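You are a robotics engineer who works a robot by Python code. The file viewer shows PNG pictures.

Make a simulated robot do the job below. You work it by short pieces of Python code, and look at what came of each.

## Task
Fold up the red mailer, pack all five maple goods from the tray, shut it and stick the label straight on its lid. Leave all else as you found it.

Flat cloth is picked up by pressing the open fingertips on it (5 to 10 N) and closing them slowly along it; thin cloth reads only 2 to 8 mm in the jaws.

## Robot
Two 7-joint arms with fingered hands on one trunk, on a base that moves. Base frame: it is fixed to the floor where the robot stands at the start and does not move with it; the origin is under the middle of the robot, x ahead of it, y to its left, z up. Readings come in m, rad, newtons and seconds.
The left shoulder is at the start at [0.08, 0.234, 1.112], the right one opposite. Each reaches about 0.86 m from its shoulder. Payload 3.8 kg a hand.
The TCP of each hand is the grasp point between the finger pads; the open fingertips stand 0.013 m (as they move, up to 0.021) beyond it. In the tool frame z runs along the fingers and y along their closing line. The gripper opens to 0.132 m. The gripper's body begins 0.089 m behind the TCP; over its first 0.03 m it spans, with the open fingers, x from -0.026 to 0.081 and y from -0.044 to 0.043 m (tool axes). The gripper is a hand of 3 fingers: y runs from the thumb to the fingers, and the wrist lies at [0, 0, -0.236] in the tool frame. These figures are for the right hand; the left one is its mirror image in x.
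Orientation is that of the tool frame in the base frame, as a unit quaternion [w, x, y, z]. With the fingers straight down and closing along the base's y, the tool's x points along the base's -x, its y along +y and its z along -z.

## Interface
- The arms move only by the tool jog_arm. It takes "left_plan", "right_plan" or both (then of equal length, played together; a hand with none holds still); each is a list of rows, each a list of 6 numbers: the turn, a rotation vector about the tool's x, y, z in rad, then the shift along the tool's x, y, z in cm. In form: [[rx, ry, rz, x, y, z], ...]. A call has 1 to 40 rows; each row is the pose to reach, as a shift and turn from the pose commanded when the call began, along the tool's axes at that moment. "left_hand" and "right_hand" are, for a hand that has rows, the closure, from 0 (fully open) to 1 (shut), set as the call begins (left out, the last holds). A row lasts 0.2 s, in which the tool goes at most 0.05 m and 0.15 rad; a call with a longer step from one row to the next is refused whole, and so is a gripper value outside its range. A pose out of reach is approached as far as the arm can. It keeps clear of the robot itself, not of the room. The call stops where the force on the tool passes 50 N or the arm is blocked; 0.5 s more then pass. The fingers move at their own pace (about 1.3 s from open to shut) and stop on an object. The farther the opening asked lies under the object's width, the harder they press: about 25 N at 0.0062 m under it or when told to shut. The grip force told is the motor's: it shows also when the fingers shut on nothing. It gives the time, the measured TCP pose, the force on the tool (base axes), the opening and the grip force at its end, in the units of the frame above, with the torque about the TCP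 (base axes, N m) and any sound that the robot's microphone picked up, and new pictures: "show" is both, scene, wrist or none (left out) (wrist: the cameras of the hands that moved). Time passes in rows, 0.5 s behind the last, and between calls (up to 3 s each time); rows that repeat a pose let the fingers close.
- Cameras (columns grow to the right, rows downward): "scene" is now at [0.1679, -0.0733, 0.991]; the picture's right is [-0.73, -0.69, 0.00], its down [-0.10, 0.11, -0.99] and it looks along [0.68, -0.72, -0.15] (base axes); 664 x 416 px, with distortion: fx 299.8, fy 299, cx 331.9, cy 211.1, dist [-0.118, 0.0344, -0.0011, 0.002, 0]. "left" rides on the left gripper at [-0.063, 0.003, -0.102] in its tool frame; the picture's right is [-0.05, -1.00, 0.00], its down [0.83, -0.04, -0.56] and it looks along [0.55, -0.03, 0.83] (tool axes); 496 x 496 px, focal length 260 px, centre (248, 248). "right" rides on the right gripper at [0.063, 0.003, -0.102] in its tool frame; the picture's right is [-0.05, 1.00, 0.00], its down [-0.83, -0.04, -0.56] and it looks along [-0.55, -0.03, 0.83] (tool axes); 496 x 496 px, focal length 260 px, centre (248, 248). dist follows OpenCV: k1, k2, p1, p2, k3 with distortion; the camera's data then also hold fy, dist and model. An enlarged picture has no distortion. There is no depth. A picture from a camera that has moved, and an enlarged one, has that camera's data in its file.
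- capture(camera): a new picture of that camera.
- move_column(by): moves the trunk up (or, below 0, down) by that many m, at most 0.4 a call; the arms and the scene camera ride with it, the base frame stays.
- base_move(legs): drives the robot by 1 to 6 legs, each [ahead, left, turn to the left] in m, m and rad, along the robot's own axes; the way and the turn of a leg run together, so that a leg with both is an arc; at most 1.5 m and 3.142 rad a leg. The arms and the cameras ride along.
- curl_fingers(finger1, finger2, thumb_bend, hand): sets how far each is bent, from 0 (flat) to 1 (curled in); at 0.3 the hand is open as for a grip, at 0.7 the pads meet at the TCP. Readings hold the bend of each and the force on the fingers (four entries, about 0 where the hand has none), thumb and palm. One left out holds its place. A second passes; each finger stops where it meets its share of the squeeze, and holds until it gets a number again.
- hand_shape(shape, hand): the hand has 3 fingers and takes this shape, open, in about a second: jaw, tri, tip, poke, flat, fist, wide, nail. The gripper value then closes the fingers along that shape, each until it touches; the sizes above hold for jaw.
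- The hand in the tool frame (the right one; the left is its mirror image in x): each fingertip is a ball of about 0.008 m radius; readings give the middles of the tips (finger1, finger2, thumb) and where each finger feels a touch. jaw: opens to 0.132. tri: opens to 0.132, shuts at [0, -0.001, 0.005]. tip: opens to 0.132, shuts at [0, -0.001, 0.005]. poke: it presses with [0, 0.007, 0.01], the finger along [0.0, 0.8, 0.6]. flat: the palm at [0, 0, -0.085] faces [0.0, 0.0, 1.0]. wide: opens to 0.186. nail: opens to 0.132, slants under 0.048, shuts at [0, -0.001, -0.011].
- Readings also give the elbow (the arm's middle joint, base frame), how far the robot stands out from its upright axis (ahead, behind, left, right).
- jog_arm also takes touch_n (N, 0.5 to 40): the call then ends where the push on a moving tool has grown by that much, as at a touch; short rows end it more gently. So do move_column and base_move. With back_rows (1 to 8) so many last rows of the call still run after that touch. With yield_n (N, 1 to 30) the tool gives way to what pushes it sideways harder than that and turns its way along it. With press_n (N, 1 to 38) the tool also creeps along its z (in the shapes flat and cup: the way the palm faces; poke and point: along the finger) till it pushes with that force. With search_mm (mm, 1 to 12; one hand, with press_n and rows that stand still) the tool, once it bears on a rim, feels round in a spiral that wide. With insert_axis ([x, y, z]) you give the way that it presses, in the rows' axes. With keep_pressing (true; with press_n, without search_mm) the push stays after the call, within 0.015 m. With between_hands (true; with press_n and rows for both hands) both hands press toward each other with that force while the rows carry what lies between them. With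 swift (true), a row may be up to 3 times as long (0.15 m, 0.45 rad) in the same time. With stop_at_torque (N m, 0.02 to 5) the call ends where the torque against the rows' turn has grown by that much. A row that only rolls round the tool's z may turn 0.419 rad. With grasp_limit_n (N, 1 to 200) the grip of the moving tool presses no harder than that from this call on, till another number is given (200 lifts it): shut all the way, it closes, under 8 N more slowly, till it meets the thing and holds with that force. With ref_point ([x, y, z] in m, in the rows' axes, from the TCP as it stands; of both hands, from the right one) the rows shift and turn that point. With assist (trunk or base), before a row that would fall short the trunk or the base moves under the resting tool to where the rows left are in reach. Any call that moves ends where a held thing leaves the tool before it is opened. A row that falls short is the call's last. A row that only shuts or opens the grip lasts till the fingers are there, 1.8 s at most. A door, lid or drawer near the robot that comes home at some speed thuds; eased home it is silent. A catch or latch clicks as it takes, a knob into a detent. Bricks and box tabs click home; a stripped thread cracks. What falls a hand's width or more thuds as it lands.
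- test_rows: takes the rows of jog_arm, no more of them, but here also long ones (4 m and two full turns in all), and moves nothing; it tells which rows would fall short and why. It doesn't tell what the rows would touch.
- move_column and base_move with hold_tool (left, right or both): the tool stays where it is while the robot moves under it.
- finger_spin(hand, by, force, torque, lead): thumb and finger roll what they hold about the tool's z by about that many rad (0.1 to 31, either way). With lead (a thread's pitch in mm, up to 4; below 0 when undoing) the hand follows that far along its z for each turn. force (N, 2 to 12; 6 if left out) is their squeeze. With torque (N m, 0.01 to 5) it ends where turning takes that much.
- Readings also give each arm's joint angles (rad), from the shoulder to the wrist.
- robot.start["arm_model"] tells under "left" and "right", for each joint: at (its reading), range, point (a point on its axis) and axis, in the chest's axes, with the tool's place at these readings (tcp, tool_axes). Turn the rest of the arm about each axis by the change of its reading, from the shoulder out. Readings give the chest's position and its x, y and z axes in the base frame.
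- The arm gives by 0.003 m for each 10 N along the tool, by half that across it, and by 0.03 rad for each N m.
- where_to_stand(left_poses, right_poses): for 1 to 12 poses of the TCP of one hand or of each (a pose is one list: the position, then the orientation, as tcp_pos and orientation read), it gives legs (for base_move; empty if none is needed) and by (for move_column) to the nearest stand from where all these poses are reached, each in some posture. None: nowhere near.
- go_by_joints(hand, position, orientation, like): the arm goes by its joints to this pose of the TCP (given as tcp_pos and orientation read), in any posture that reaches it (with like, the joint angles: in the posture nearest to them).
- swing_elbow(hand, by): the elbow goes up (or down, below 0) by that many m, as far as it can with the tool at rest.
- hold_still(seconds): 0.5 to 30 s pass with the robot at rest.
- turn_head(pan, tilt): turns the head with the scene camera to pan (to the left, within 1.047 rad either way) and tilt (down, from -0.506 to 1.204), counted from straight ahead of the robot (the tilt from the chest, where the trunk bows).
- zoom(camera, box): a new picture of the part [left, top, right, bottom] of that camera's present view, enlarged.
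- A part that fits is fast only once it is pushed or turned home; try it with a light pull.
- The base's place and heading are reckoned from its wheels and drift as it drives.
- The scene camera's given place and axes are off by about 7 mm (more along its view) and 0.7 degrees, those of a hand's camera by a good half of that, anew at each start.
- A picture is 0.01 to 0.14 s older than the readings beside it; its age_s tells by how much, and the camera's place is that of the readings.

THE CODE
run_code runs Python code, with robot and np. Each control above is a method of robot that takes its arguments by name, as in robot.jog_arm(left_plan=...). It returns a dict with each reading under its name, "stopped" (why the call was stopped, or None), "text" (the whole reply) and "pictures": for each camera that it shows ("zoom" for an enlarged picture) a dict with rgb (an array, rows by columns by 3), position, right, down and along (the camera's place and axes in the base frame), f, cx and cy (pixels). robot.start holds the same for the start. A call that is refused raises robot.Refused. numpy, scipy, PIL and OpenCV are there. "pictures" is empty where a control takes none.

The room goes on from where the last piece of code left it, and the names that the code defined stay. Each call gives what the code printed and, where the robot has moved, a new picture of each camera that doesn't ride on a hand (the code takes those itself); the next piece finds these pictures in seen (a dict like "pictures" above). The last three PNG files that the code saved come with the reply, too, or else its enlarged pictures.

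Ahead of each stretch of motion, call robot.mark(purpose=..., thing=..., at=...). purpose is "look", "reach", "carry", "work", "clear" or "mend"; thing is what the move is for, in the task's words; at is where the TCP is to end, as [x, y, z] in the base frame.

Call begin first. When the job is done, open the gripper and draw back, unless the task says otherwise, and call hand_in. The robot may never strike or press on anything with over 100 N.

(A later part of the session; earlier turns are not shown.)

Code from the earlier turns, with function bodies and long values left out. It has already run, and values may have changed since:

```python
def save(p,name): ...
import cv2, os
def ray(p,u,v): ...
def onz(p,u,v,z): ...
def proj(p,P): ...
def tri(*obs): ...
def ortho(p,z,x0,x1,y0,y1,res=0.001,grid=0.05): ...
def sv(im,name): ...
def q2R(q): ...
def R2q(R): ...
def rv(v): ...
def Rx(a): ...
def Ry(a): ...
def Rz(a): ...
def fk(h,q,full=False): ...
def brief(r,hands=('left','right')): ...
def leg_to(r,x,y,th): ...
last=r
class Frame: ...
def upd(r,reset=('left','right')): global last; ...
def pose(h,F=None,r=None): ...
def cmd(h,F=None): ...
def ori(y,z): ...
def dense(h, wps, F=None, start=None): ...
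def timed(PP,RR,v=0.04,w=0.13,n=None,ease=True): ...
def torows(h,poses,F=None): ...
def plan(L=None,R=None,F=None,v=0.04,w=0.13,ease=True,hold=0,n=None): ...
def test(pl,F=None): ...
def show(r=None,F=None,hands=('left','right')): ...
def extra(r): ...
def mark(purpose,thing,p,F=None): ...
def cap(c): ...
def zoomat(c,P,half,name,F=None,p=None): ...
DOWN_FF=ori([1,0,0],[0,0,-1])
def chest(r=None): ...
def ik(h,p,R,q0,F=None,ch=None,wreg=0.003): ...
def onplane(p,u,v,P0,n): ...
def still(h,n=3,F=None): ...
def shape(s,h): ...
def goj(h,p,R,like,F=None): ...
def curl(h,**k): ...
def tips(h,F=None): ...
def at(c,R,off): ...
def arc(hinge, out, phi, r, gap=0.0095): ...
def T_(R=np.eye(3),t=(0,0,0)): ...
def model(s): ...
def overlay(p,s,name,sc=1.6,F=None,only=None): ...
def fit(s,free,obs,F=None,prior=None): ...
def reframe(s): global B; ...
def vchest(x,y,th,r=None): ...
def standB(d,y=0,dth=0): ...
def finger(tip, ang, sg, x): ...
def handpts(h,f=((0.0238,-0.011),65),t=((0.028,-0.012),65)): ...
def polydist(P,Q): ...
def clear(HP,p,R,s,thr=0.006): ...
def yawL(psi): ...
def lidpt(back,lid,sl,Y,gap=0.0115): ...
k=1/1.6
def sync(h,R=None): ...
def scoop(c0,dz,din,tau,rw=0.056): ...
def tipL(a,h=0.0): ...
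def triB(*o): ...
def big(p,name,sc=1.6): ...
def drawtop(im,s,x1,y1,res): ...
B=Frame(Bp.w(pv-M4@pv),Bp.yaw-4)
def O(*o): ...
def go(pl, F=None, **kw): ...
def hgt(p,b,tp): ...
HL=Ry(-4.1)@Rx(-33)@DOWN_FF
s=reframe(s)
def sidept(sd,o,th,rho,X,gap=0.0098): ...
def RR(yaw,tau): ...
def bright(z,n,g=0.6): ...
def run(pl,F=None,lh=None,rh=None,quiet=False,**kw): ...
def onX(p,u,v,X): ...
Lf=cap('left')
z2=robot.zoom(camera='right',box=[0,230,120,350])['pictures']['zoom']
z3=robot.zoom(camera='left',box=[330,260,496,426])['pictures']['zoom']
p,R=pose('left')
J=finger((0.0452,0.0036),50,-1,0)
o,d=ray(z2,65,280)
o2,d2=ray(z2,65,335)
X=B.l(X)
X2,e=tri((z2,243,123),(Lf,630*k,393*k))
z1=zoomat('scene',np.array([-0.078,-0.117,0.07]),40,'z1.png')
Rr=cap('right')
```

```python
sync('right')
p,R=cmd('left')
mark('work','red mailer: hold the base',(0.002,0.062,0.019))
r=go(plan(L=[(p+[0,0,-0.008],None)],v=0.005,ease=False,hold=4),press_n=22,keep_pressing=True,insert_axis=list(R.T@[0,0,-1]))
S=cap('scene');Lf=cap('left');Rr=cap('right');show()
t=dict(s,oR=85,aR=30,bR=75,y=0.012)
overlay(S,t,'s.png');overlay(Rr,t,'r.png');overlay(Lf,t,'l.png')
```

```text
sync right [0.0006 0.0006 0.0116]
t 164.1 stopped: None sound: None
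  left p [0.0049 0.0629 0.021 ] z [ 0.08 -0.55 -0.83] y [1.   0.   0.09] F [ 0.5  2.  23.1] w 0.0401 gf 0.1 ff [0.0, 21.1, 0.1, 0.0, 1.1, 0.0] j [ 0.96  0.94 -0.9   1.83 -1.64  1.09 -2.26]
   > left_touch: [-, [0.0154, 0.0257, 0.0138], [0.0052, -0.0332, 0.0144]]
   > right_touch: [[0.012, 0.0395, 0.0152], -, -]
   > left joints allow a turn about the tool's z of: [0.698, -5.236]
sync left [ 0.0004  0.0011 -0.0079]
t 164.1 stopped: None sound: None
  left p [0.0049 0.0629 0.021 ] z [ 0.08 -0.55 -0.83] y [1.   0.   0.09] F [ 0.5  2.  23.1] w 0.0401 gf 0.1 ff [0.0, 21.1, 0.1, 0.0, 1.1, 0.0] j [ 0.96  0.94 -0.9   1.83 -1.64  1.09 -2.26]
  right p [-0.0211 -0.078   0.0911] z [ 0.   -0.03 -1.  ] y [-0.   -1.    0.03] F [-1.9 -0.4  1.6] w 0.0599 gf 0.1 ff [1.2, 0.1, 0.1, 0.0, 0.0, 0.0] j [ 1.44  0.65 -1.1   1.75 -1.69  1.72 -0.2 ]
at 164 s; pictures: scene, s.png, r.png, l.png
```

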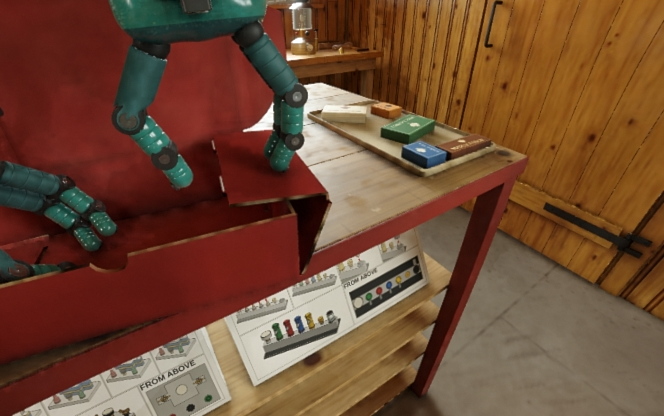

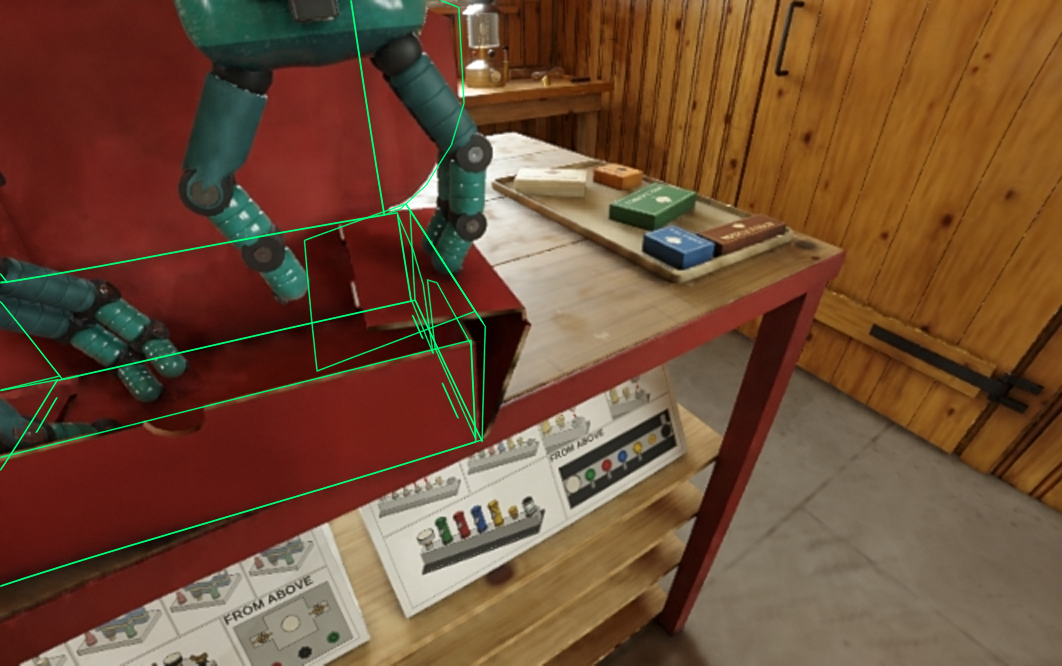

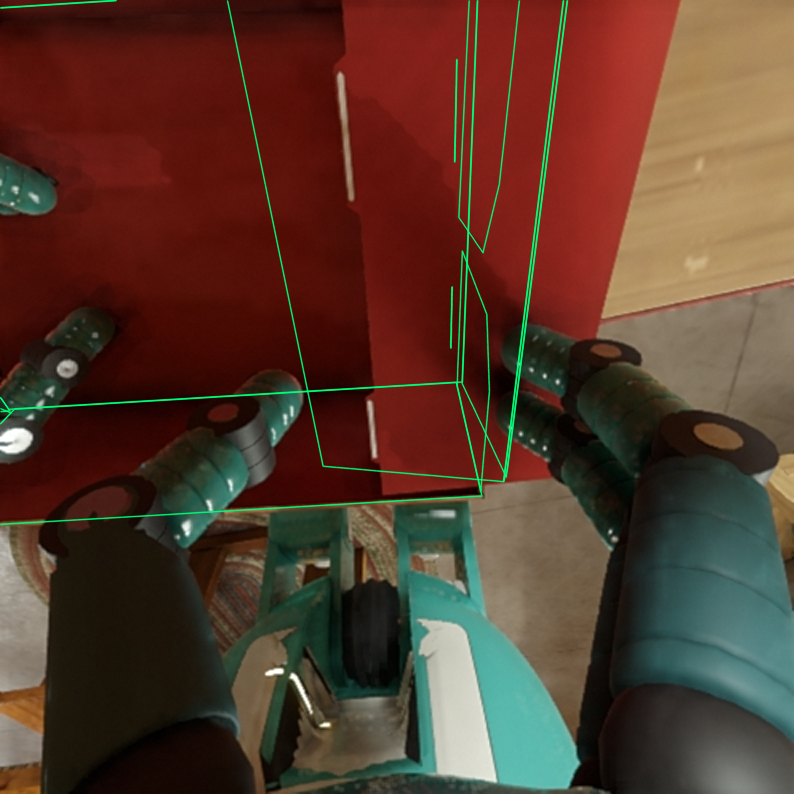

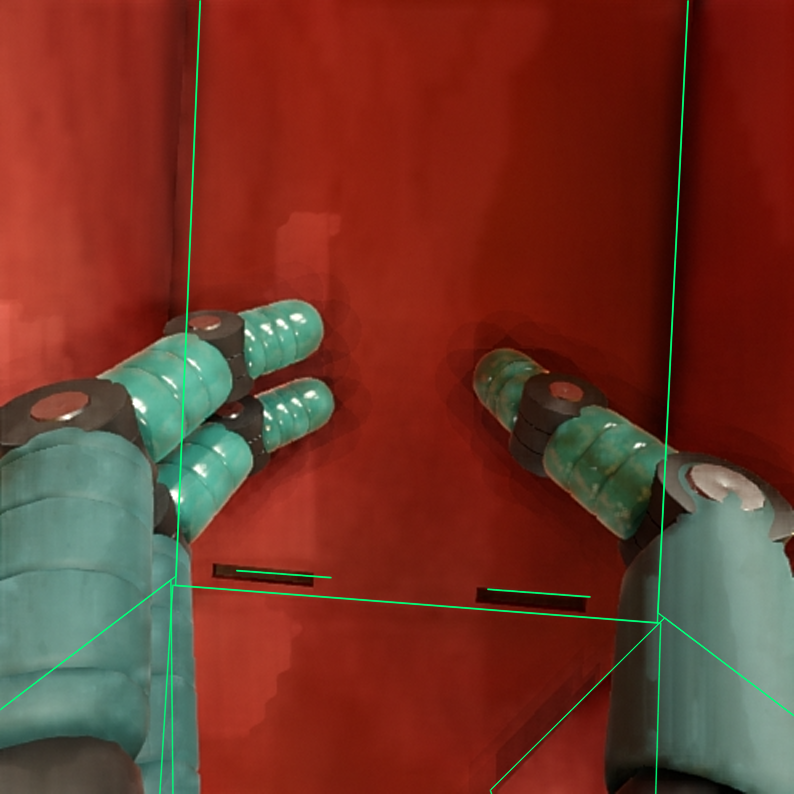

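```python
t=dict(s,x=0.003,y=0.0108,yaw=-1.0)
out=reframe(t); print(out, B.w(np.zeros(3)), s)
sync('right'); print(cmd('right')[0])
for th,rho in ((100,0.03),(120,0.032),(135,0.037),(150,0.046),(180,0.05)): print(th,sidept('R',90,th,rho,0))
```

```text
{'front': np.float64(82.2477567904248), 'x': 0, 'y': 0, 'z': 0, 'yaw': 0, 'pitch': 0, 'roll': 0, 'back': 91.5, 'lid': 0, 'wR': -6, 'oR': 90, 'eBR': 91, 'oL': 2, 'aL': 2, 'eFL': 45, 'eFR': 91, 'eBL': 3, 'wL': -7, 'aR': 90, 'bR': 90} [ 0.5257 -0.5372  0.861 ] {'front': np.float64(82.2477567904248), 'x': 0, 'y': 0, 'z': 0, 'yaw': 0, 'pitch': 0, 'roll': 0, 'back': 91.5, 'lid': 0, 'wR': -6, 'oR': 90, 'eBR': 91, 'oL': 2, 'aL': 2, 'eFL': 45, 'eFR': 91, 'eBL': 3, 'wL': -7, 'aR': 90, 'bR': 90}
sync right [-0.0002  0.0001 -0.0001]
[-0.0229 -0.0886  0.0936]
100 [ 0.     -0.0875  0.0823]
120 [ 0.     -0.0855  0.0694]
135 [ 0.     -0.0846  0.0569]
150 [ 0.     -0.0859  0.0404]
180 [ 0.     -0.1074  0.0236]
at 164 s; pictures: scene
```

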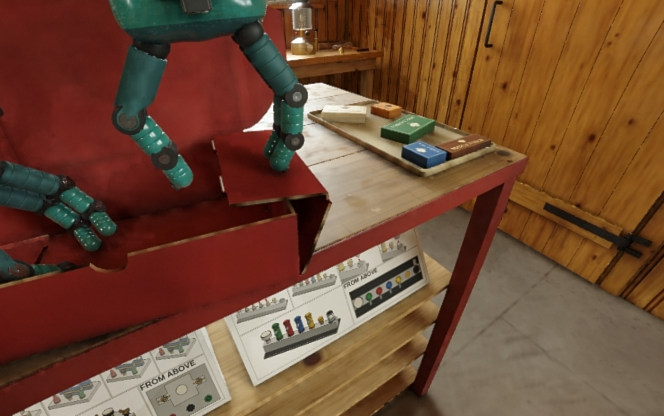

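```python
A=np.array
mark('work','red mailer: right inner side panel',(-0.02,-0.110,0.045))
r=go(plan(R=[(A([-0.022,-0.095,0.104]),RR(0,4)),(A([-0.02,-0.122,0.101]),RR(0,12)),(A([-0.02,-0.121,0.082]),RR(0,12))],v=0.015),rh=0.828)
r=go(plan(R=[(A([-0.02,-0.1115,0.070]),RR(0,8)),(A([-0.02,-0.110,0.045]),RR(0,0))],v=0.006,ease=False),touch_n=14)
z1=zoomat('scene',np.array([-0.078,-0.117,0.06]),50,'z1.png');bright(z1,'z1.png')
Rr=cap('right');big(Rr,'r.png');show()
```

```text
t 165.8 stopped: None sound: None
  right p [-0.0206 -0.1228  0.0914] z [ 0.01  0.17 -0.99] y [ 0.   -0.99 -0.17] F [-1.  -3.9 21.1] w 0.0318 gf 0.1 ff [10.8, 10.1, 0.0, 0.0, 0.0, 0.0] j [ 1.29  0.84 -0.98  1.87 -1.66  1.57 -0.3 ]
   > left_touch: [-, [0.0159, 0.0284, 0.0142], [0.0051, -0.0332, 0.0143]]
   > right_touch: [[0.0104, 0.0191, 0.0117], [-0.0133, 0.0183, 0.0116], -]
   > right joints allow a turn about the tool's z of: [3.316, -2.618]
t 167.0 stopped: stopped in row 3 (right hand): the force on the tool changed by as much as was asked; the commanded pose now lies on the row's line, as far along as the tool got sound: None
  right p [-0.0195 -0.1191  0.0948] z [ 0.01  0.12 -0.99] y [-0.01 -0.99 -0.12] F [-1.2 -1.7  7.9] w 0.0309 gf 0.0 ff [4.3, 3.4, 0.0, 0.0, 0.1, 0.0] j [ 1.33  0.81 -1.    1.86 -1.66  1.61 -0.27]
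   > left_touch: [-, [0.016, 0.0265, 0.0139], [0.0057, -0.0328, 0.0142]]
   > right_touch: [[0.0096, 0.0297, 0.0166], [-0.0132, 0.0303, 0.0163], -]
   > right joints allow a turn about the tool's z of: [3.316, -2.618]
   > stopped in row 3 (right hand): the force on the tool changed by as much as was asked; the commanded pose now lies on the row's line, as far along as the tool got
sync right [-0.0007  0.0014 -0.004 ]
t 167.0 stopped: stopped in row 3 (right hand): the force on the tool changed by as much as was asked; the commanded pose now lies on the row's line, as far along as the tool got sound: None
  left p [-0.0005  0.0516  0.0191] z [ 0.09 -0.55 -0.83] y [1.   0.02 0.1 ] F [-3.7  2.  19.5] w 0.0418 gf 0.0 ff [0.0, 18.3, 0.0, 0.0, 1.2, 0.1] j [ 0.96  0.95 -0.9   1.84 -1.64  1.09 -2.26]
  right p [-0.0195 -0.1191  0.0948] z [ 0.01  0.12 -0.99] y [-0.01 -0.99 -0.12] F [-1.2 -1.7  7.9] w 0.0309 gf 0.0 ff [4.3, 3.4, 0.0, 0.0, 0.1, 0.0] j [ 1.33  0.81 -1.    1.86 -1.66  1.61 -0.27]
at 167 s; pictures: scene, z1.png, r.png
```

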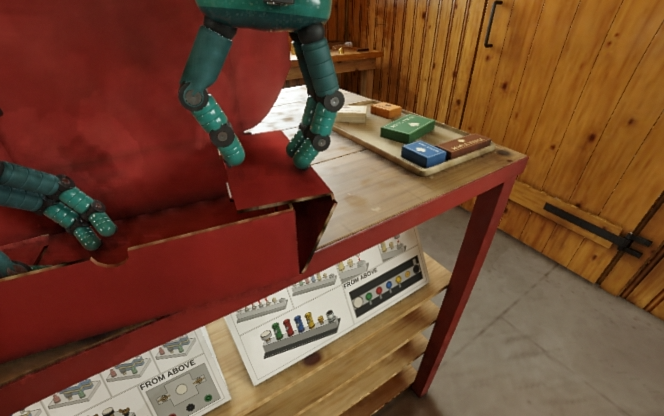

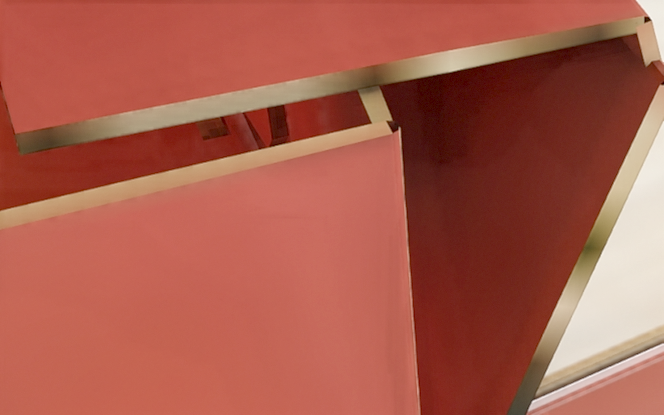

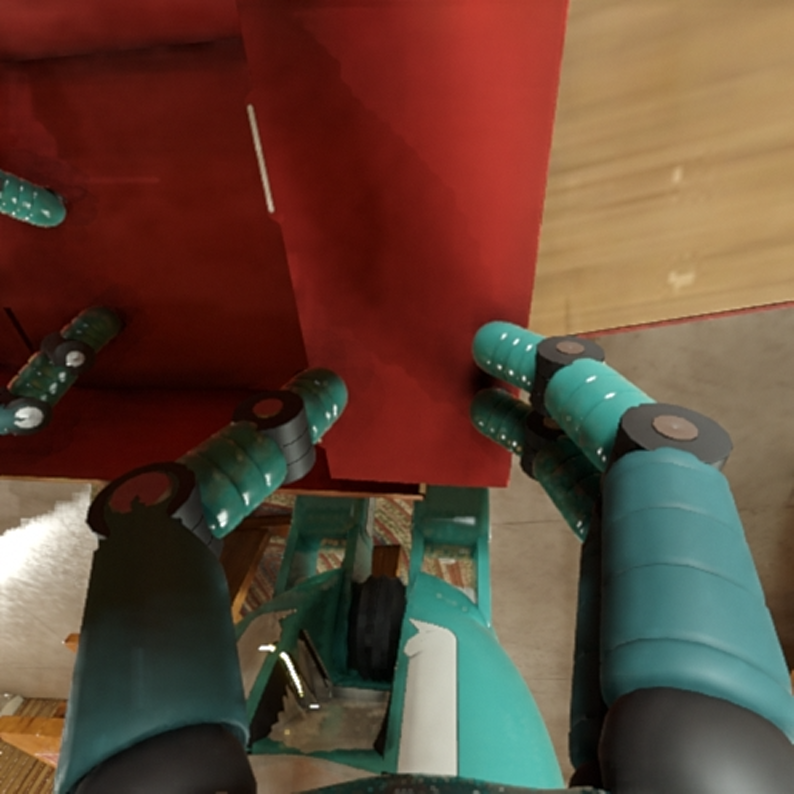

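```python
print([onz(B.cam(Rr),u*k,v*k,0.072) for u,v in [(568,0),(533,310),(509,485)]])
mark('mend','red mailer: right side wall',(-0.02,-0.116,0.083))
r=go(plan(R=[(A([-0.02,-0.125,0.105]),RR(0,15)),(A([-0.02,-0.152,0.100]),RR(0,28)),(A([-0.02,-0.151,0.083]),RR(0,30))],v=0.015))
r=go(plan(R=[(A([-0.02,-0.116,0.083]),RR(0,30))],v=0.006,ease=False),touch_n=10)
z1=zoomat('scene',np.array([-0.078,-0.117,0.06]),50,'z1.png');bright(z1,'z1.png')
Rr=cap('right');big(Rr,'r.png');show()
```

```text
[array([ 0.0625, -0.1568,  0.072 ]), array([-0.0078, -0.1578,  0.072 ]), array([-0.0827, -0.1573,  0.072 ])]
t 168.7 stopped: None sound: None
  right p [-0.0205 -0.1521  0.0842] z [-0.01  0.5  -0.86] y [-0.   -0.86 -0.5 ] F [ 0.2 -0.3 -0.1] w 0.0315 gf 0.1 ff [0.0, 0.0, 0.0, 0.1, 0.0, 0.0] j [ 1.    1.03 -0.78  1.92 -1.5   1.29 -0.57]
   > left_touch: [-, [0.0169, 0.0271, 0.0133], -]
   > right joints allow a turn about the tool's z of: [3.491, -2.269]
t 170.6 stopped: None sound: None
  right p [-0.0205 -0.1176  0.0842] z [-0.01  0.5  -0.86] y [-0.   -0.86 -0.5 ] F [-0.3 -0.7  0.8] w 0.0323 gf 0.2 ff [0.5, 0.6, 0.1, 0.0, 0.0, 0.0] j [ 1.06  0.94 -0.82  1.91 -1.56  1.29 -0.49]
   > left_touch: [-, [0.0156, 0.0283, 0.0137], [0.0051, -0.0329, 0.0133]]
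   > right_touch: [[0.0118, 0.0174, 0.0091], [-0.0125, 0.0184, 0.0084], -]
   > right joints allow a turn about the tool's z of: [3.491, -2.443]
t 170.6 stopped: None sound: None
  left p [-0.001   0.0518  0.0193] z [ 0.09 -0.55 -0.83] y [1.   0.02 0.1 ] F [-5.5  3.4 23.4] w 0.0405 gf 0.1 ff [0.0, 21.7, 0.0, 0.0, 1.3, 0.0] j [ 0.95  0.95 -0.9   1.84 -1.64  1.09 -2.26]
  right p [-0.0205 -0.1176  0.0842] z [-0.01  0.5  -0.86] y [-0.   -0.86 -0.5 ] F [-0.3 -0.7  0.8] w 0.0323 gf 0.2 ff [0.5, 0.6, 0.1, 0.0, 0.0, 0.0] j [ 1.06  0.94 -0.82  1.91 -1.56  1.29 -0.49]
at 171 s; pictures: scene, z1.png, r.png
```

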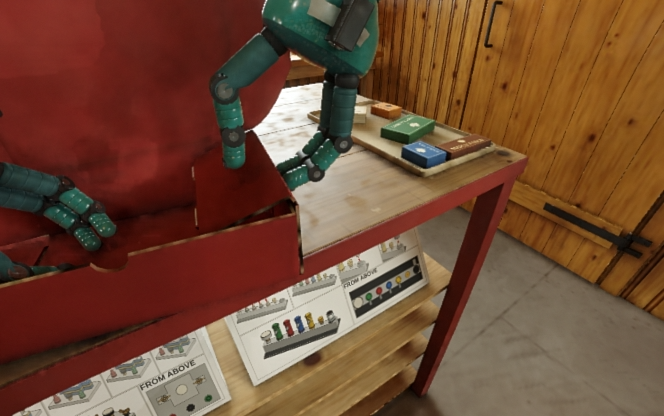

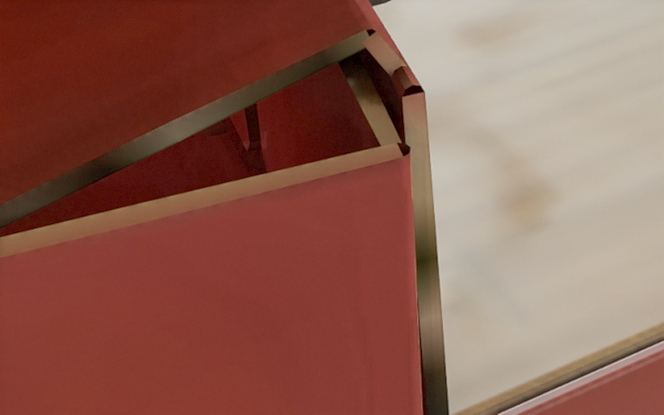

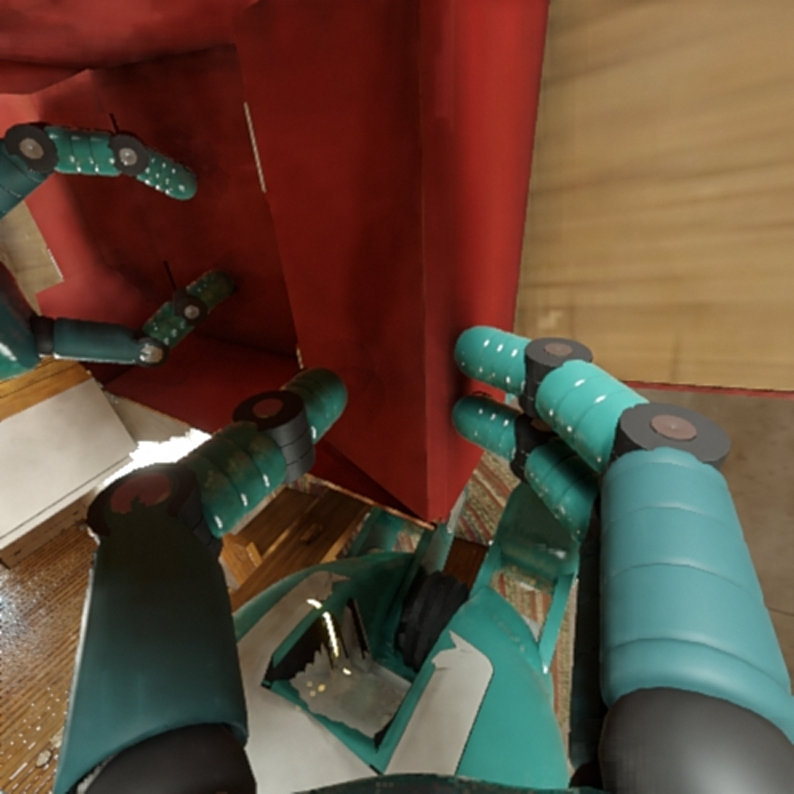

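```python
mark('work','red mailer: right inner side panel',(-0.02,-0.110,0.045))
r=go(plan(R=[(A([-0.02,-0.1115,0.068]),RR(0,10)),(A([-0.02,-0.110,0.045]),RR(0,0))],v=0.006,ease=False),touch_n=14)
z1=zoomat('scene',np.array([-0.078,-0.117,0.06]),50,'z1.png');bright(z1,'z1.png')
Rr=cap('right');big(Rr,'r.png');show()
```

```text
t 172.7 stopped: None sound: None
  right p [-0.0207 -0.1106  0.0454] z [-0.01  0.01 -1.  ] y [ 0.   -1.   -0.01] F [-0.7  0.   1.4] w 0.0332 gf 0.1 ff [0.7, 0.3, 0.1, 0.0, 1.3, 0.0] j [ 1.33  0.7  -1.12  1.78 -1.76  1.64 -0.25]
   > left_touch: [-, [0.0159, 0.0278, 0.0139], [0.0041, -0.0337, 0.0134]]
   > right_touch: [[0.0126, 0.0169, 0.005], [-0.0118, 0.017, 0.0058], [-0.0004, -0.0195, 0.0077]]
   > right joints allow a turn about the tool's z of: [3.316, -2.618]
t 172.7 stopped: None sound: None
  left p [-0.0012  0.0518  0.0192] z [ 0.09 -0.55 -0.83] y [1.   0.02 0.1 ] F [-6.   3.3 23. ] w 0.0412 gf 0.1 ff [0.0, 22.1, 0.0, 0.1, 1.1, 0.0] j [ 0.95  0.95 -0.9   1.84 -1.65  1.09 -2.26]
  right p [-0.0207 -0.1106  0.0454] z [-0.01  0.01 -1.  ] y [ 0.   -1.   -0.01] F [-0.7  0.   1.4] w 0.0332 gf 0.1 ff [0.7, 0.3, 0.1, 0.0, 1.3, 0.0] j [ 1.33  0.7  -1.12  1.78 -1.76  1.64 -0.25]
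at 173 s; pictures: scene, z1.png, r.png
```

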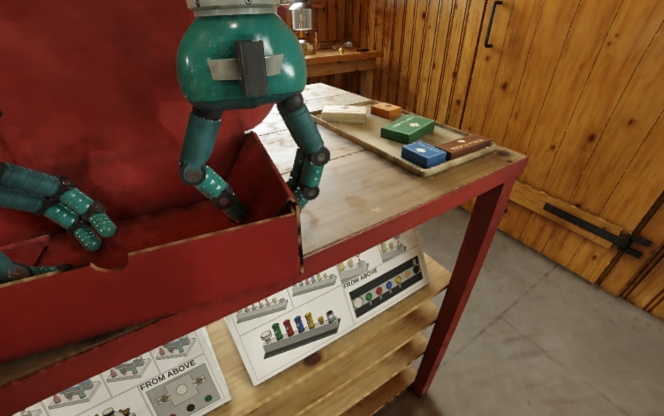

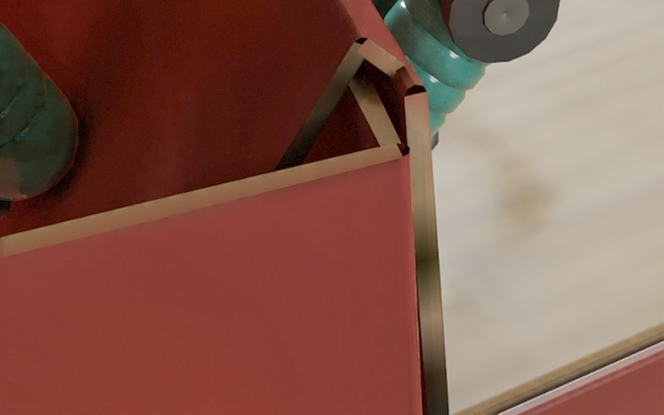

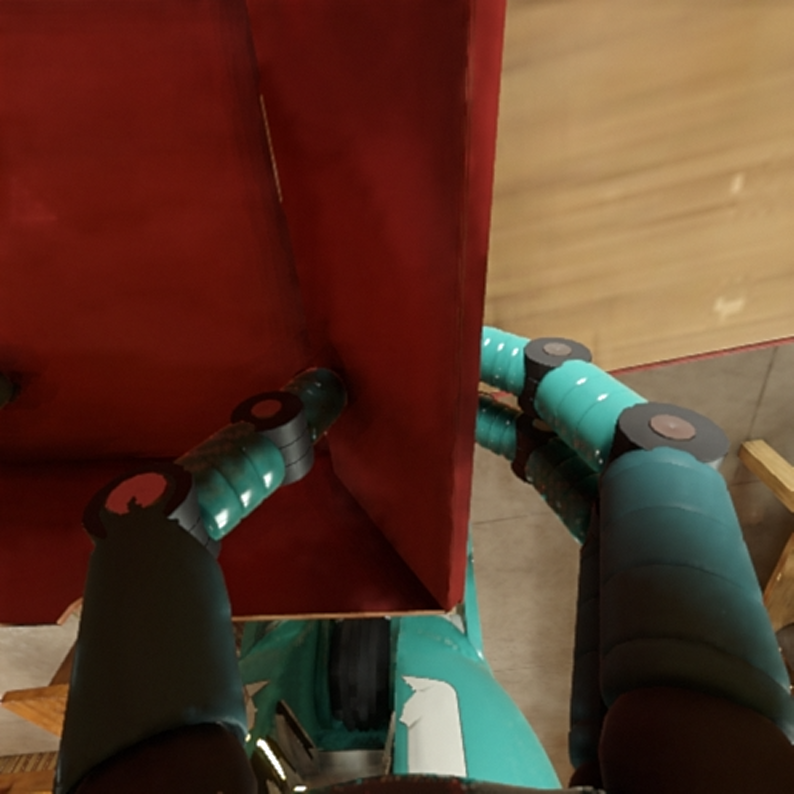

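```python
r=go(plan(R=[(A([-0.02,-0.1165,0.037]),RR(0,0))],v=0.01,ease=False,hold=1),rh=1-0.020/0.186,grasp_limit_n=15)
z1=zoomat('scene',np.array([-0.078,-0.117,0.06]),50,'z1.png');bright(z1,'z1.png')
Rr=cap('right');big(Rr,'r.png');show()
```

```text
t 173.9 stopped: None sound: None
  right p [-0.0203 -0.1156  0.0367] z [-0.01  0.01 -1.  ] y [ 0.   -1.   -0.01] F [0.4 3.7 2.5] w 0.0287 gf 8.7 ff [0.5, 0.7, 0.1, 0.0, 5.1, 0.0] j [ 1.31  0.72 -1.12  1.78 -1.77  1.62 -0.26]
   > left_touch: [-, [0.016, 0.0278, 0.0135], [0.005, -0.0328, 0.0142]]
   > right_touch: [[0.0119, 0.0118, 0.0032], [-0.0118, 0.0127, 0.0039], [0.0004, -0.0173, 0.0063]]
   > right joints allow a turn about the tool's z of: [3.316, -2.618]
t 173.9 stopped: None sound: None
  left p [-0.0012  0.0518  0.0192] z [ 0.09 -0.55 -0.83] y [1.   0.02 0.1 ] F [-6.4  2.1 23.2] w 0.0412 gf 0.1 ff [0.1, 22.2, 0.1, 0.1, 1.0, 0.0] j [ 0.95  0.94 -0.9   1.84 -1.65  1.09 -2.26]
  right p [-0.0203 -0.1156  0.0367] z [-0.01  0.01 -1.  ] y [ 0.   -1.   -0.01] F [0.4 3.7 2.5] w 0.0287 gf 8.7 ff [0.5, 0.7, 0.1, 0.0, 5.1, 0.0] j [ 1.31  0.72 -1.12  1.78 -1.77  1.62 -0.26]
at 174 s; pictures: scene, z1.png, r.png
```

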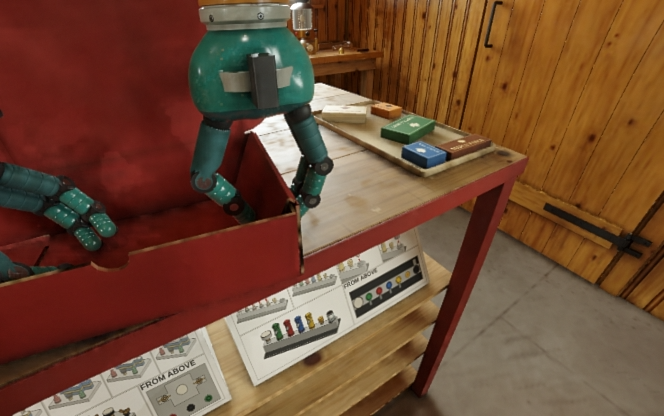

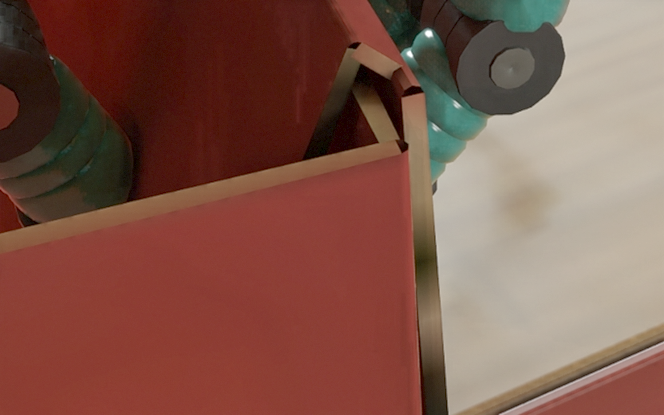

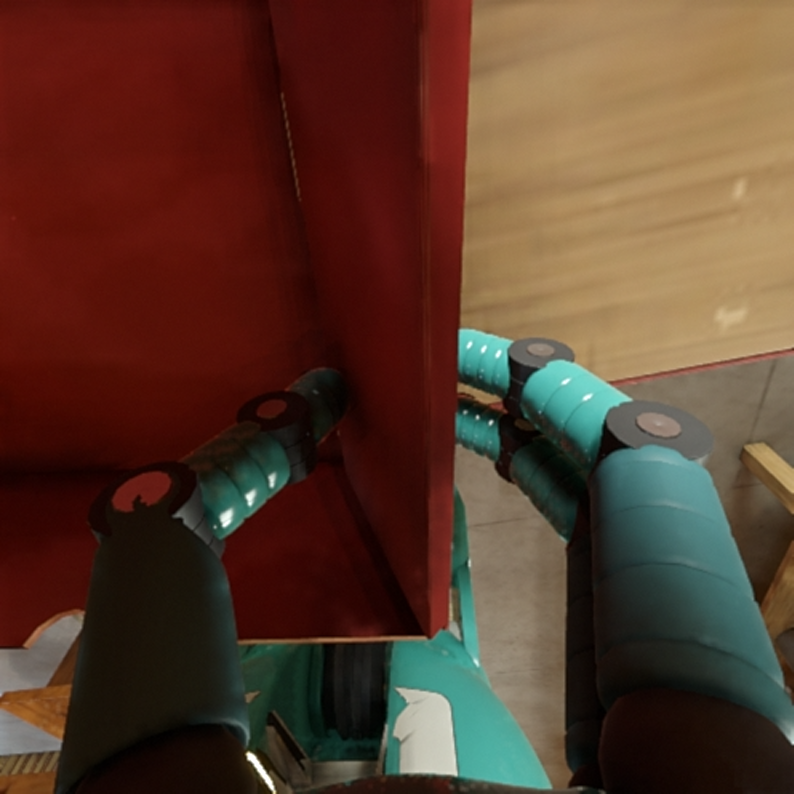

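```python
sync('left'); p0,R0_=cmd('left'); print(p0)
R2=Ry(10)@Rx(-33)@DOWN_FF
f2=A([0.012,0.056,0.005]); th=A([0,-0.056,0.004])
pL=A([0.005,0.055,0.011])-R2@f2; print(pL,pL+R2@th)
t=dict(s,oR=90,aR=50,bR=110)
HP=handpts('left',((0.056,0.005),35),((0.056,0.004),35))
HP0=handpts('left',((0.028,0.005),55),((0.028,0.004),55))
way=[(A([-0.003,0.054,0.06]),HL),(A([-0.012,0.056,0.095]),Ry(3)@Rx(-33)@DOWN_FF),(A([pL[0]-0.002,pL[1],0.092]),R2),(A([pL[0]-0.002,pL[1],0.06]),R2),(pL+[0,0,0.004],R2)]
for p,R in way: print(p.round(3),'|',clear(HP,p,R,t,0.01),'|',clear(HP0,p,R,t,0.01))
print(test(plan(L=way,v=0.02)))
```

```text
sync left [-0.0003 -0.0003 -0.0013]
[-0.0015  0.0522  0.0081]
[-0.0483  0.0477  0.0313] [-0.104   0.0455  0.0377]
[-0.003  0.054  0.06 ] | th1-front:7 thtip-front:8 f11-back:5 f1tip-back:6 f21-back:4 f2tip-back:5 f11-lid:4 f1tip-lid:5 f21-lid:6 f2tip-lid:7 | 
[-0.012  0.056  0.095] |  | 
[-0.05   0.048  0.092] |  | 
[-0.05   0.048  0.06 ] |  | th1-front:-5 thtip-front:-7
[-0.048  0.048  0.035] | f2tip-base:4 th0-front:-0 th1-front:1 f2tip-table:7 | f2tip-base:9 th0-front:-7 th1-front:-7 thtip-front:-8
11 rows: every row is in reach
left fingertips at the last pose, as now bent (base frame): [[0.515, -0.499, 0.893], [0.519, -0.479, 0.88], [0.462, -0.473, 0.897]]
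{'stopped': None, 'text': 'every row is in reach\nleft fingertips at the last pose, as now bent (base frame): [[0.515, -0.499, 0.893], [0.519, -0.479, 0.88], [0.462, -0.473, 0.897]]', 'every row is in reach': '', 'left fingertips at the last pose, as now bent (base frame)': [[0.515, -0.499, 0.893], [0.519, -0.479, 0.88], [0.462, -0.473, 0.897]], 'pictures': {}}
at 174 s; pictures: scene
```

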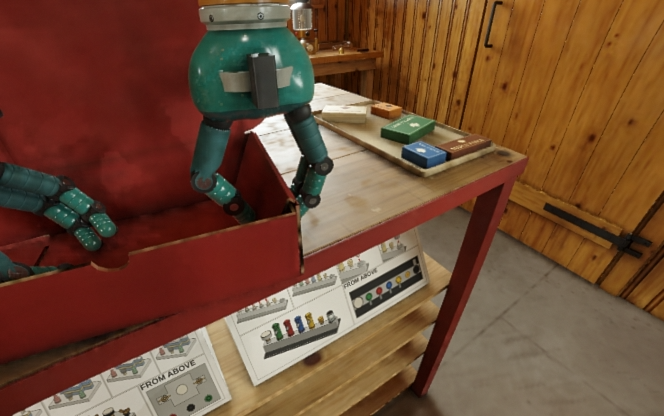

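```python
R2=Ry(12)@Rx(-33)@DOWN_FF
pL=A([0.004,0.055,0.011])-R2@f2; print(pL,pL+R2@th)
mark('mend','red mailer: hold the base and the front wall',pL)
r=go(plan(L=[(A([-0.001,0.052,0.03]),HL),(A([-0.003,0.054,0.06]),HL),(A([-0.008,0.055,0.088]),Ry(0)@Rx(-33)@DOWN_FF)],v=0.025))
r=go(plan(L=[(A([-0.03,0.052,0.10]),Ry(7)@Rx(-33)@DOWN_FF),(A([pL[0]-0.003,pL[1],0.09]),R2),(A([pL[0]-0.002,pL[1],0.06]),R2),(pL+[0,0,0.004],R2)],v=0.02),lh=0.49)
p,R=cmd('left')
r=go(plan(L=[(p+[0,0,-0.008],None)],v=0.005,ease=False,hold=3),press_n=18,keep_pressing=True,insert_axis=list(R.T@[0,0,-1]))
S=cap('scene');big(S,'s.png')
z1=zoomat('scene',np.array([-0.078,-0.117,0.06]),50,'z1.png');bright(z1,'z1.png');show()
```

```text
[-0.0485  0.0477  0.0331] [-0.104   0.0455  0.0415]
t 176.0 stopped: None sound: None
  left p [-0.0056  0.0549  0.086 ] z [ 0.   -0.55 -0.84] y [ 1.  0. -0.] F [0.3 0.2 0.6] w 0.0408 gf 0.1 ff [0.0, 0.0, 0.0, 0.1, 0.0, 0.1] j [ 1.06  0.98 -0.83  1.84 -1.46  1.25 -2.21]
   > right_touch: [[0.0115, 0.011, 0.0035], [-0.0119, 0.012, 0.0051], [0.0, -0.0138, 0.0059]]
   > left joints allow a turn about the tool's z of: [0.698, -5.236]
t 178.6 stopped: None sound: None
  left p [-0.0493  0.0456  0.037 ] z [-0.17 -0.55 -0.82] y [ 0.98  0.   -0.21] F [ 1.   0.1 -0.8] w 0.0951 gf 0.1 ff [0.0, 0.0, 0.0, 0.1, 0.0, 0.1] j [ 1.    0.92 -0.89  1.8  -1.4   1.28 -2.18]
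   > right_touch: [[0.0112, 0.0113, 0.0042], [-0.0126, 0.012, 0.0057], [-0.0001, -0.0134, 0.0056]]
   > left joints allow a turn about the tool's z of: [0.698, -6.283]
t 180.1 stopped: None sound: None
  left p [-0.0453  0.0442  0.0313] z [-0.14 -0.55 -0.83] y [ 0.99  0.01 -0.17] F [-3.   3.4 20. ] w 0.0929 gf 0.0 ff [0.0, 20.4, 0.0, 0.0, 0.0, 0.0] j [ 0.98  0.93 -0.89  1.81 -1.44  1.25 -2.19]
   > left_touch: [-, [0.0157, 0.0552, 0.0138], -]
   > right_touch: [[0.0114, 0.0117, 0.0038], [-0.0116, 0.0119, 0.005], [0.0002, -0.0145, 0.0056]]
   > left joints allow a turn about the tool's z of: [0.698, -6.283]
sync left [-0.0007 -0.0018 -0.0069]
t 180.1 stopped: None sound: None
  left p [-0.0453  0.0442  0.0313] z [-0.14 -0.55 -0.83] y [ 0.99  0.01 -0.17] F [-3.   3.4 20. ] w 0.0929 gf 0.0 ff [0.0, 20.4, 0.0, 0.0, 0.0, 0.0] j [ 0.98  0.93 -0.89  1.81 -1.44  1.25 -2.19]
  right p [-0.0201 -0.1177  0.0356] z [-0.01  0.01 -1.  ] y [ 0.   -1.   -0.01] F [ 3.1 -1.6  4.3] w 0.0238 gf 13.3 ff [6.4, 6.3, 0.0, 0.0, 10.5, 0.0] j [ 1.31  0.72 -1.12  1.78 -1.77  1.62 -0.26]
at 180 s; pictures: scene, s.png, z1.png
```

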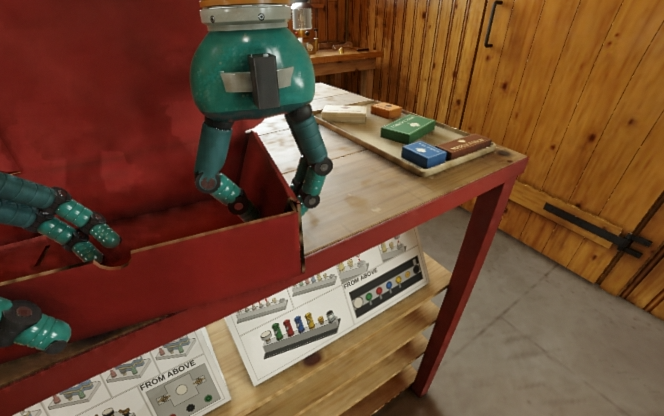

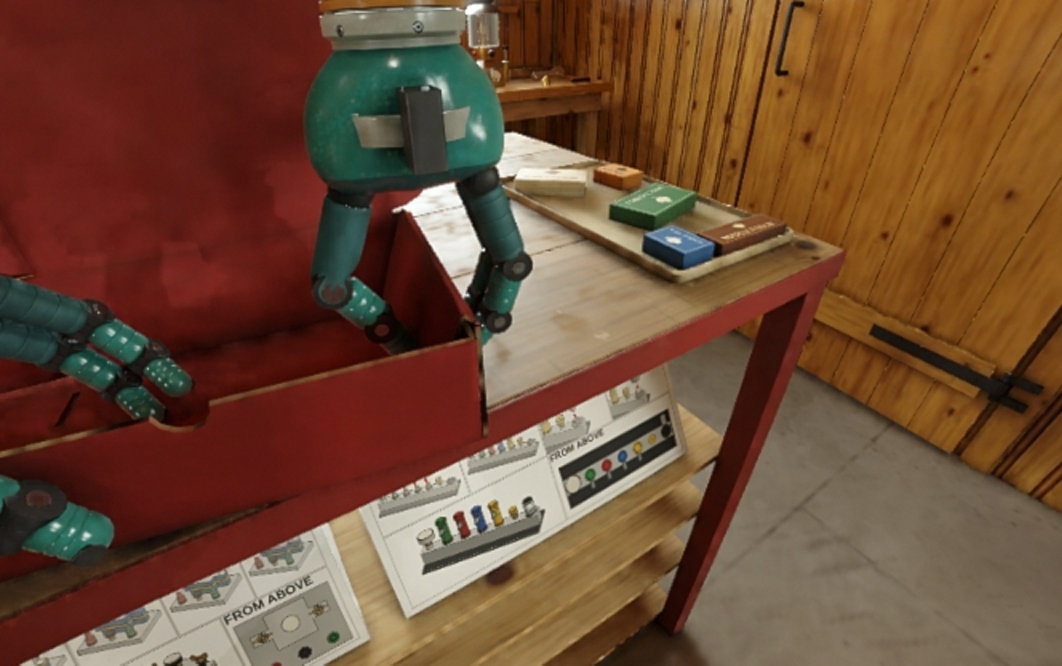

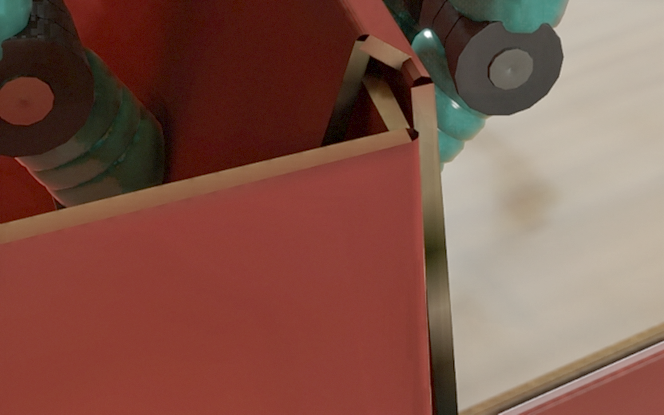

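```python
print(last['left_bend'],last['left_fingertips'])
mark('work','red mailer: front wall upright',(-0.02,-0.113,0.037))
r=go(plan(R=[(A([-0.02,-0.1125,0.038]),RR(0,0))],v=0.01,ease=False,hold=1),rh=1-0.034/0.186)
r=curl('left',thumb_bend=0.49)
print(last['left_bend'],last['left_fingertips'])
z1=zoomat('scene',np.array([-0.078,-0.117,0.06]),50,'z1.png');bright(z1,'z1.png');show()
```

```text
[0.41, 0.43, 0.42] [[-0.0115, 0.0561, 0.0054], [0.0115, 0.0535, 0.0043], [0.0002, -0.0561, 0.0042]]
t 181.0 stopped: None sound: None
  right p [-0.0219 -0.1118  0.0364] z [-0.01  0.01 -1.  ] y [ 0.   -1.   -0.01] F [ 0.6 -0.7  0.9] w 0.0327 gf 0.0 ff [0.6, 0.6, 0.1, 0.0, 0.7, 0.0] j [ 1.32  0.7  -1.12  1.78 -1.77  1.62 -0.26]
   > left_touch: [-, [0.0158, 0.0567, 0.0147], -]
   > right_touch: [[0.0118, 0.0165, 0.005], [-0.0117, 0.0165, 0.0057], [-0.0008, -0.0185, 0.0077]]
   > right joints allow a turn about the tool's z of: [3.316, -2.618]
left [[-0.0115, 0.0561, 0.0054], [0.0118, 0.055, 0.0049], [0.0008, -0.0372, 0.0018]] [0.41, 0.41, 0.49] [0.1, 17.0, 0.0, 0.0, 1.8, 0.0] fingers
[0.41, 0.41, 0.49] [[-0.0115, 0.0561, 0.0054], [0.0118, 0.055, 0.0049], [0.0008, -0.0372, 0.0018]]
t 182.4 stopped: None sound: None
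  left p [-0.0489  0.0463  0.0321] z [-0.15 -0.55 -0.82] y [ 0.98  0.   -0.18] F [-7.1  2.6 16.8] w 0.0786 gf 8.7 ff [0.1, 17.0, 0.0, 0.0, 1.8, 0.0] j [ 0.98  0.93 -0.89  1.81 -1.43  1.26 -2.19]
  right p [-0.0196 -0.1138  0.037 ] z [-0.01  0.01 -1.  ] y [ 0.   -1.   -0.01] F [ 0.6 -2.9  0.3] w 0.0301 gf 3.6 ff [1.8, 2.2, 0.0, 0.1, 1.4, 0.0] j [ 1.32  0.71 -1.12  1.78 -1.77  1.62 -0.26]
at 182 s; pictures: scene, z1.png
```

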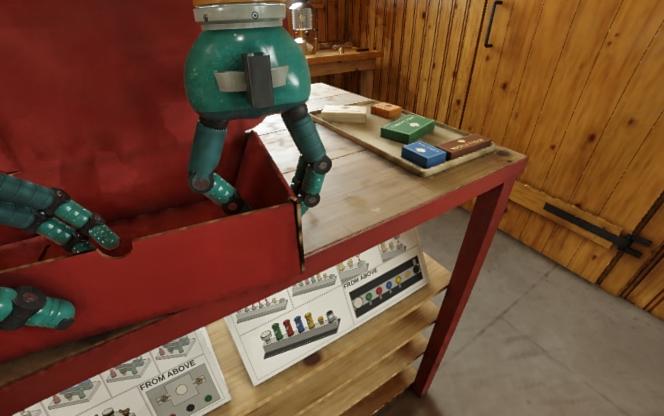

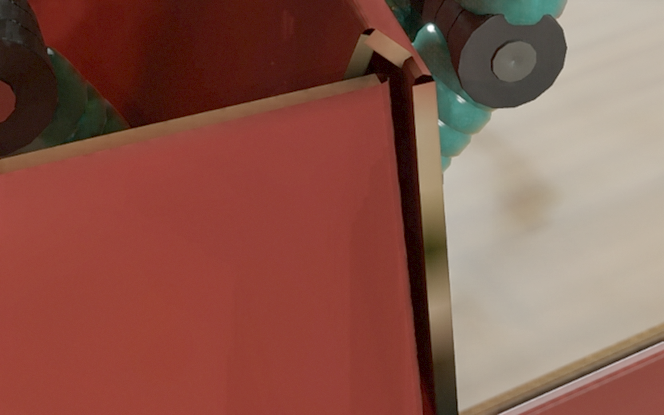

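```python
mark('work','red mailer: lock the right tabs',(-0.02,-0.1215,0.028))
r=go(plan(R=[(A([-0.02,-0.1215,0.028]),RR(0,0))],v=0.006,ease=False,hold=3),rh=1.0,grasp_limit_n=15)
z1=zoomat('scene',np.array([-0.078,-0.117,0.06]),50,'z1.png');bright(z1,'z1.png')
Rr=cap('right');bright(dict(rgb=cv2.resize(Rr['rgb'],None,fx=1.6,fy=1.6,interpolation=cv2.INTER_CUBIC)),'r.png',0.6);show()
```

```text
t 184.1 stopped: stopped in row 6 (left hand): the held thing left the tool; the commanded pose is now the measured one sound: None
  right p [-0.0187 -0.1231  0.0318] z [-0.01  0.01 -1.  ] y [ 0.   -1.   -0.01] F [ 0.1 -1.2  1.9] w 0.0145 gf 15.1 ff [4.7, 5.0, 0.0, 0.0, 8.4, 0.1] j [ 1.3   0.73 -1.13  1.79 -1.78  1.61 -0.27]
   > left_touch: [-, [0.0158, 0.0705, 0.0121], -]
   > right_touch: [[0.0119, 0.0031, 0.003], [-0.0113, 0.0037, 0.0027], [-0.0005, -0.0054, 0.002]]
   > right joints allow a turn about the tool's z of: [3.316, -2.618]
   > stopped in row 6 (left hand): the held thing left the tool; the commanded pose is now the measured one
sync right [-0.0014  0.0012 -0.0007]
sync right [0. 0. 0.]
t 184.6 stopped: None sound: None
  right p [-0.0187 -0.1226  0.0313] z [ 0.01  0.   -1.  ] y [ 0. -1. -0.] F [-0.4 -2.8  5.1] w 0.0144 gf 15.0 ff [5.6, 5.9, 0.1, 0.0, 8.9, 0.0] j [ 1.3   0.73 -1.13  1.8  -1.79  1.61 -0.26]
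   > left_touch: [-, [0.0158, 0.0707, 0.0121], -]
   > right_touch: [[0.0124, 0.0043, 0.002], [-0.0097, 0.0044, 0.0027], [-0.0006, -0.005, 0.0016]]
   > right joints allow a turn about the tool's z of: [3.316, -2.793]
t 184.6 stopped: None sound: None
  left p [-0.0481  0.0457  0.0342] z [-0.15 -0.55 -0.82] y [ 0.98  0.   -0.18] F [-0.2  0.9  1.4] w 0.0852 gf 1.0 ff [0.0, 1.8, 0.0, 0.0, 0.0, 0.0] j [ 0.98  0.93 -0.89  1.81 -1.43  1.26 -2.19]
  right p [-0.0187 -0.1226  0.0313] z [ 0.01  0.   -1.  ] y [ 0. -1. -0.] F [-0.4 -2.8  5.1] w 0.0144 gf 15.0 ff [5.6, 5.9, 0.1, 0.0, 8.9, 0.0] j [ 1.3   0.73 -1.13  1.8  -1.79  1.61 -0.26]
at 185 s; pictures: scene, z1.png, r.png
```

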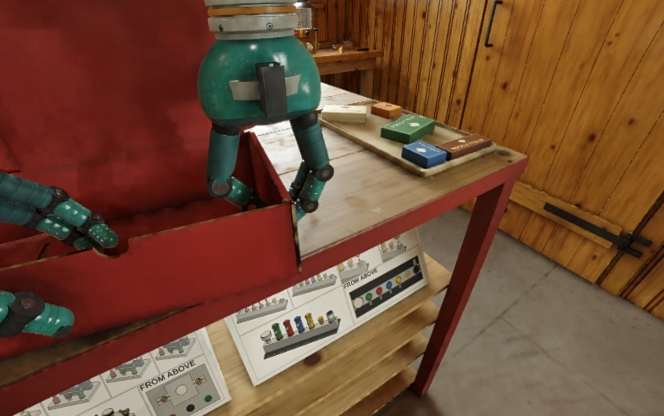

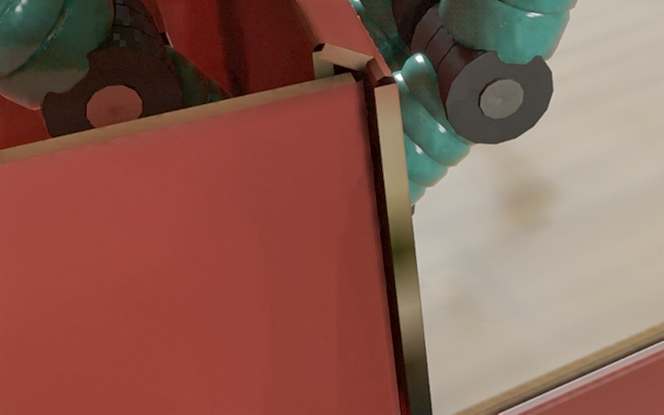

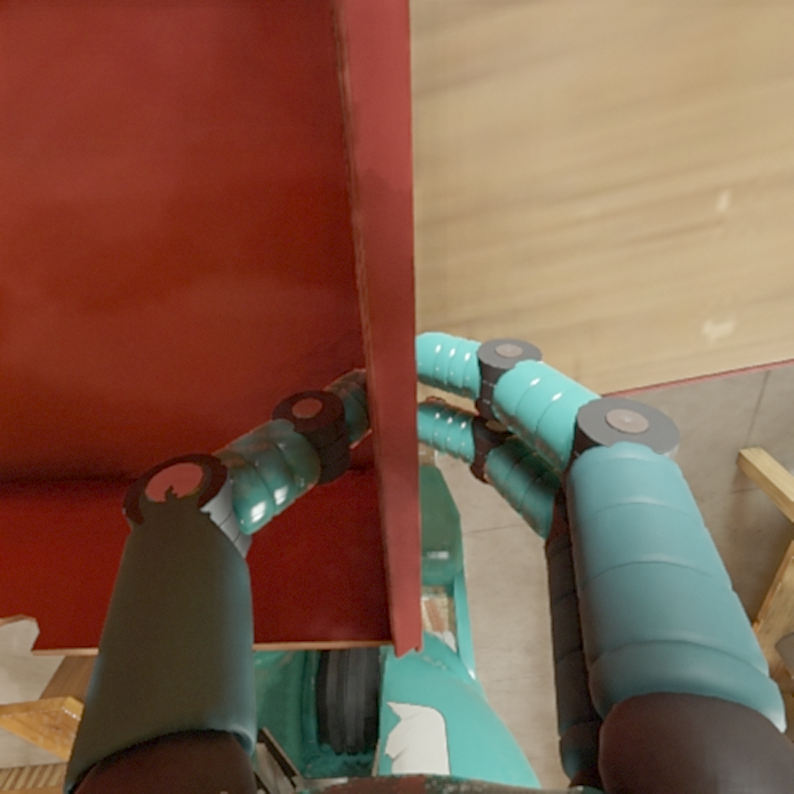

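```python
print(last['text'][-900:])
z2=zoomat('scene',np.array([0.04,-0.11,0.02]),55,'z2.png');bright(z2,'z2.png',0.45)
Lf=cap('left');bright(dict(rgb=cv2.resize(Lf['rgb'],None,fx=1.6,fy=1.6,interpolation=cv2.INTER_CUBIC)),'l.png',0.6)
```

```text
0, 0.991, -0.134, 0.004]
right_ft_force: [-1.1, -2.6, 5.1]
right_torque: [0.0, 0.03, -0.02]
right_grip_width: 0.0144
right_grip_force: 15.0
right_shape: wide
right_bend: [0.7, 0.7, 0.66]
right_finger forces: [5.6, 5.9, 0.1, 0.0, 8.9, 0.0]
right_fingertips: [[0.0119, 0.01, 0.0032], [-0.011, 0.0104, 0.0029], [0.0003, -0.0119, 0.0021]]
right_touch: [[0.0124, 0.0043, 0.002], [-0.0097, 0.0044, 0.0027], [-0.0006, -0.005, 0.0016]]
right_joint angles: [1.3, 0.728, -1.131, 1.798, -1.791, 1.611, -0.258]
right_elbow: [0.2973, -0.8938, 1.1236]
right joints allow a turn about the tool's z of: [3.316, -2.793]
trunk travel left (down, up): [-0.481, 0.0]
robot x, y, heading: [0.0813, -0.4612, -0.248]
stands out: [0.511, 0.28, 0.517, 0.426]
chest position: [0.0673, -0.459, 1.1831]
chest axes: [[0.9615, -0.2459, -0.1228], [0.2478, 0.9688, 0.0002], [0.1189, -0.0306, 0.9924]]
head pan, tilt: [-0.421, 0.621]
at 185 s; pictures: z2.png, l.png
```

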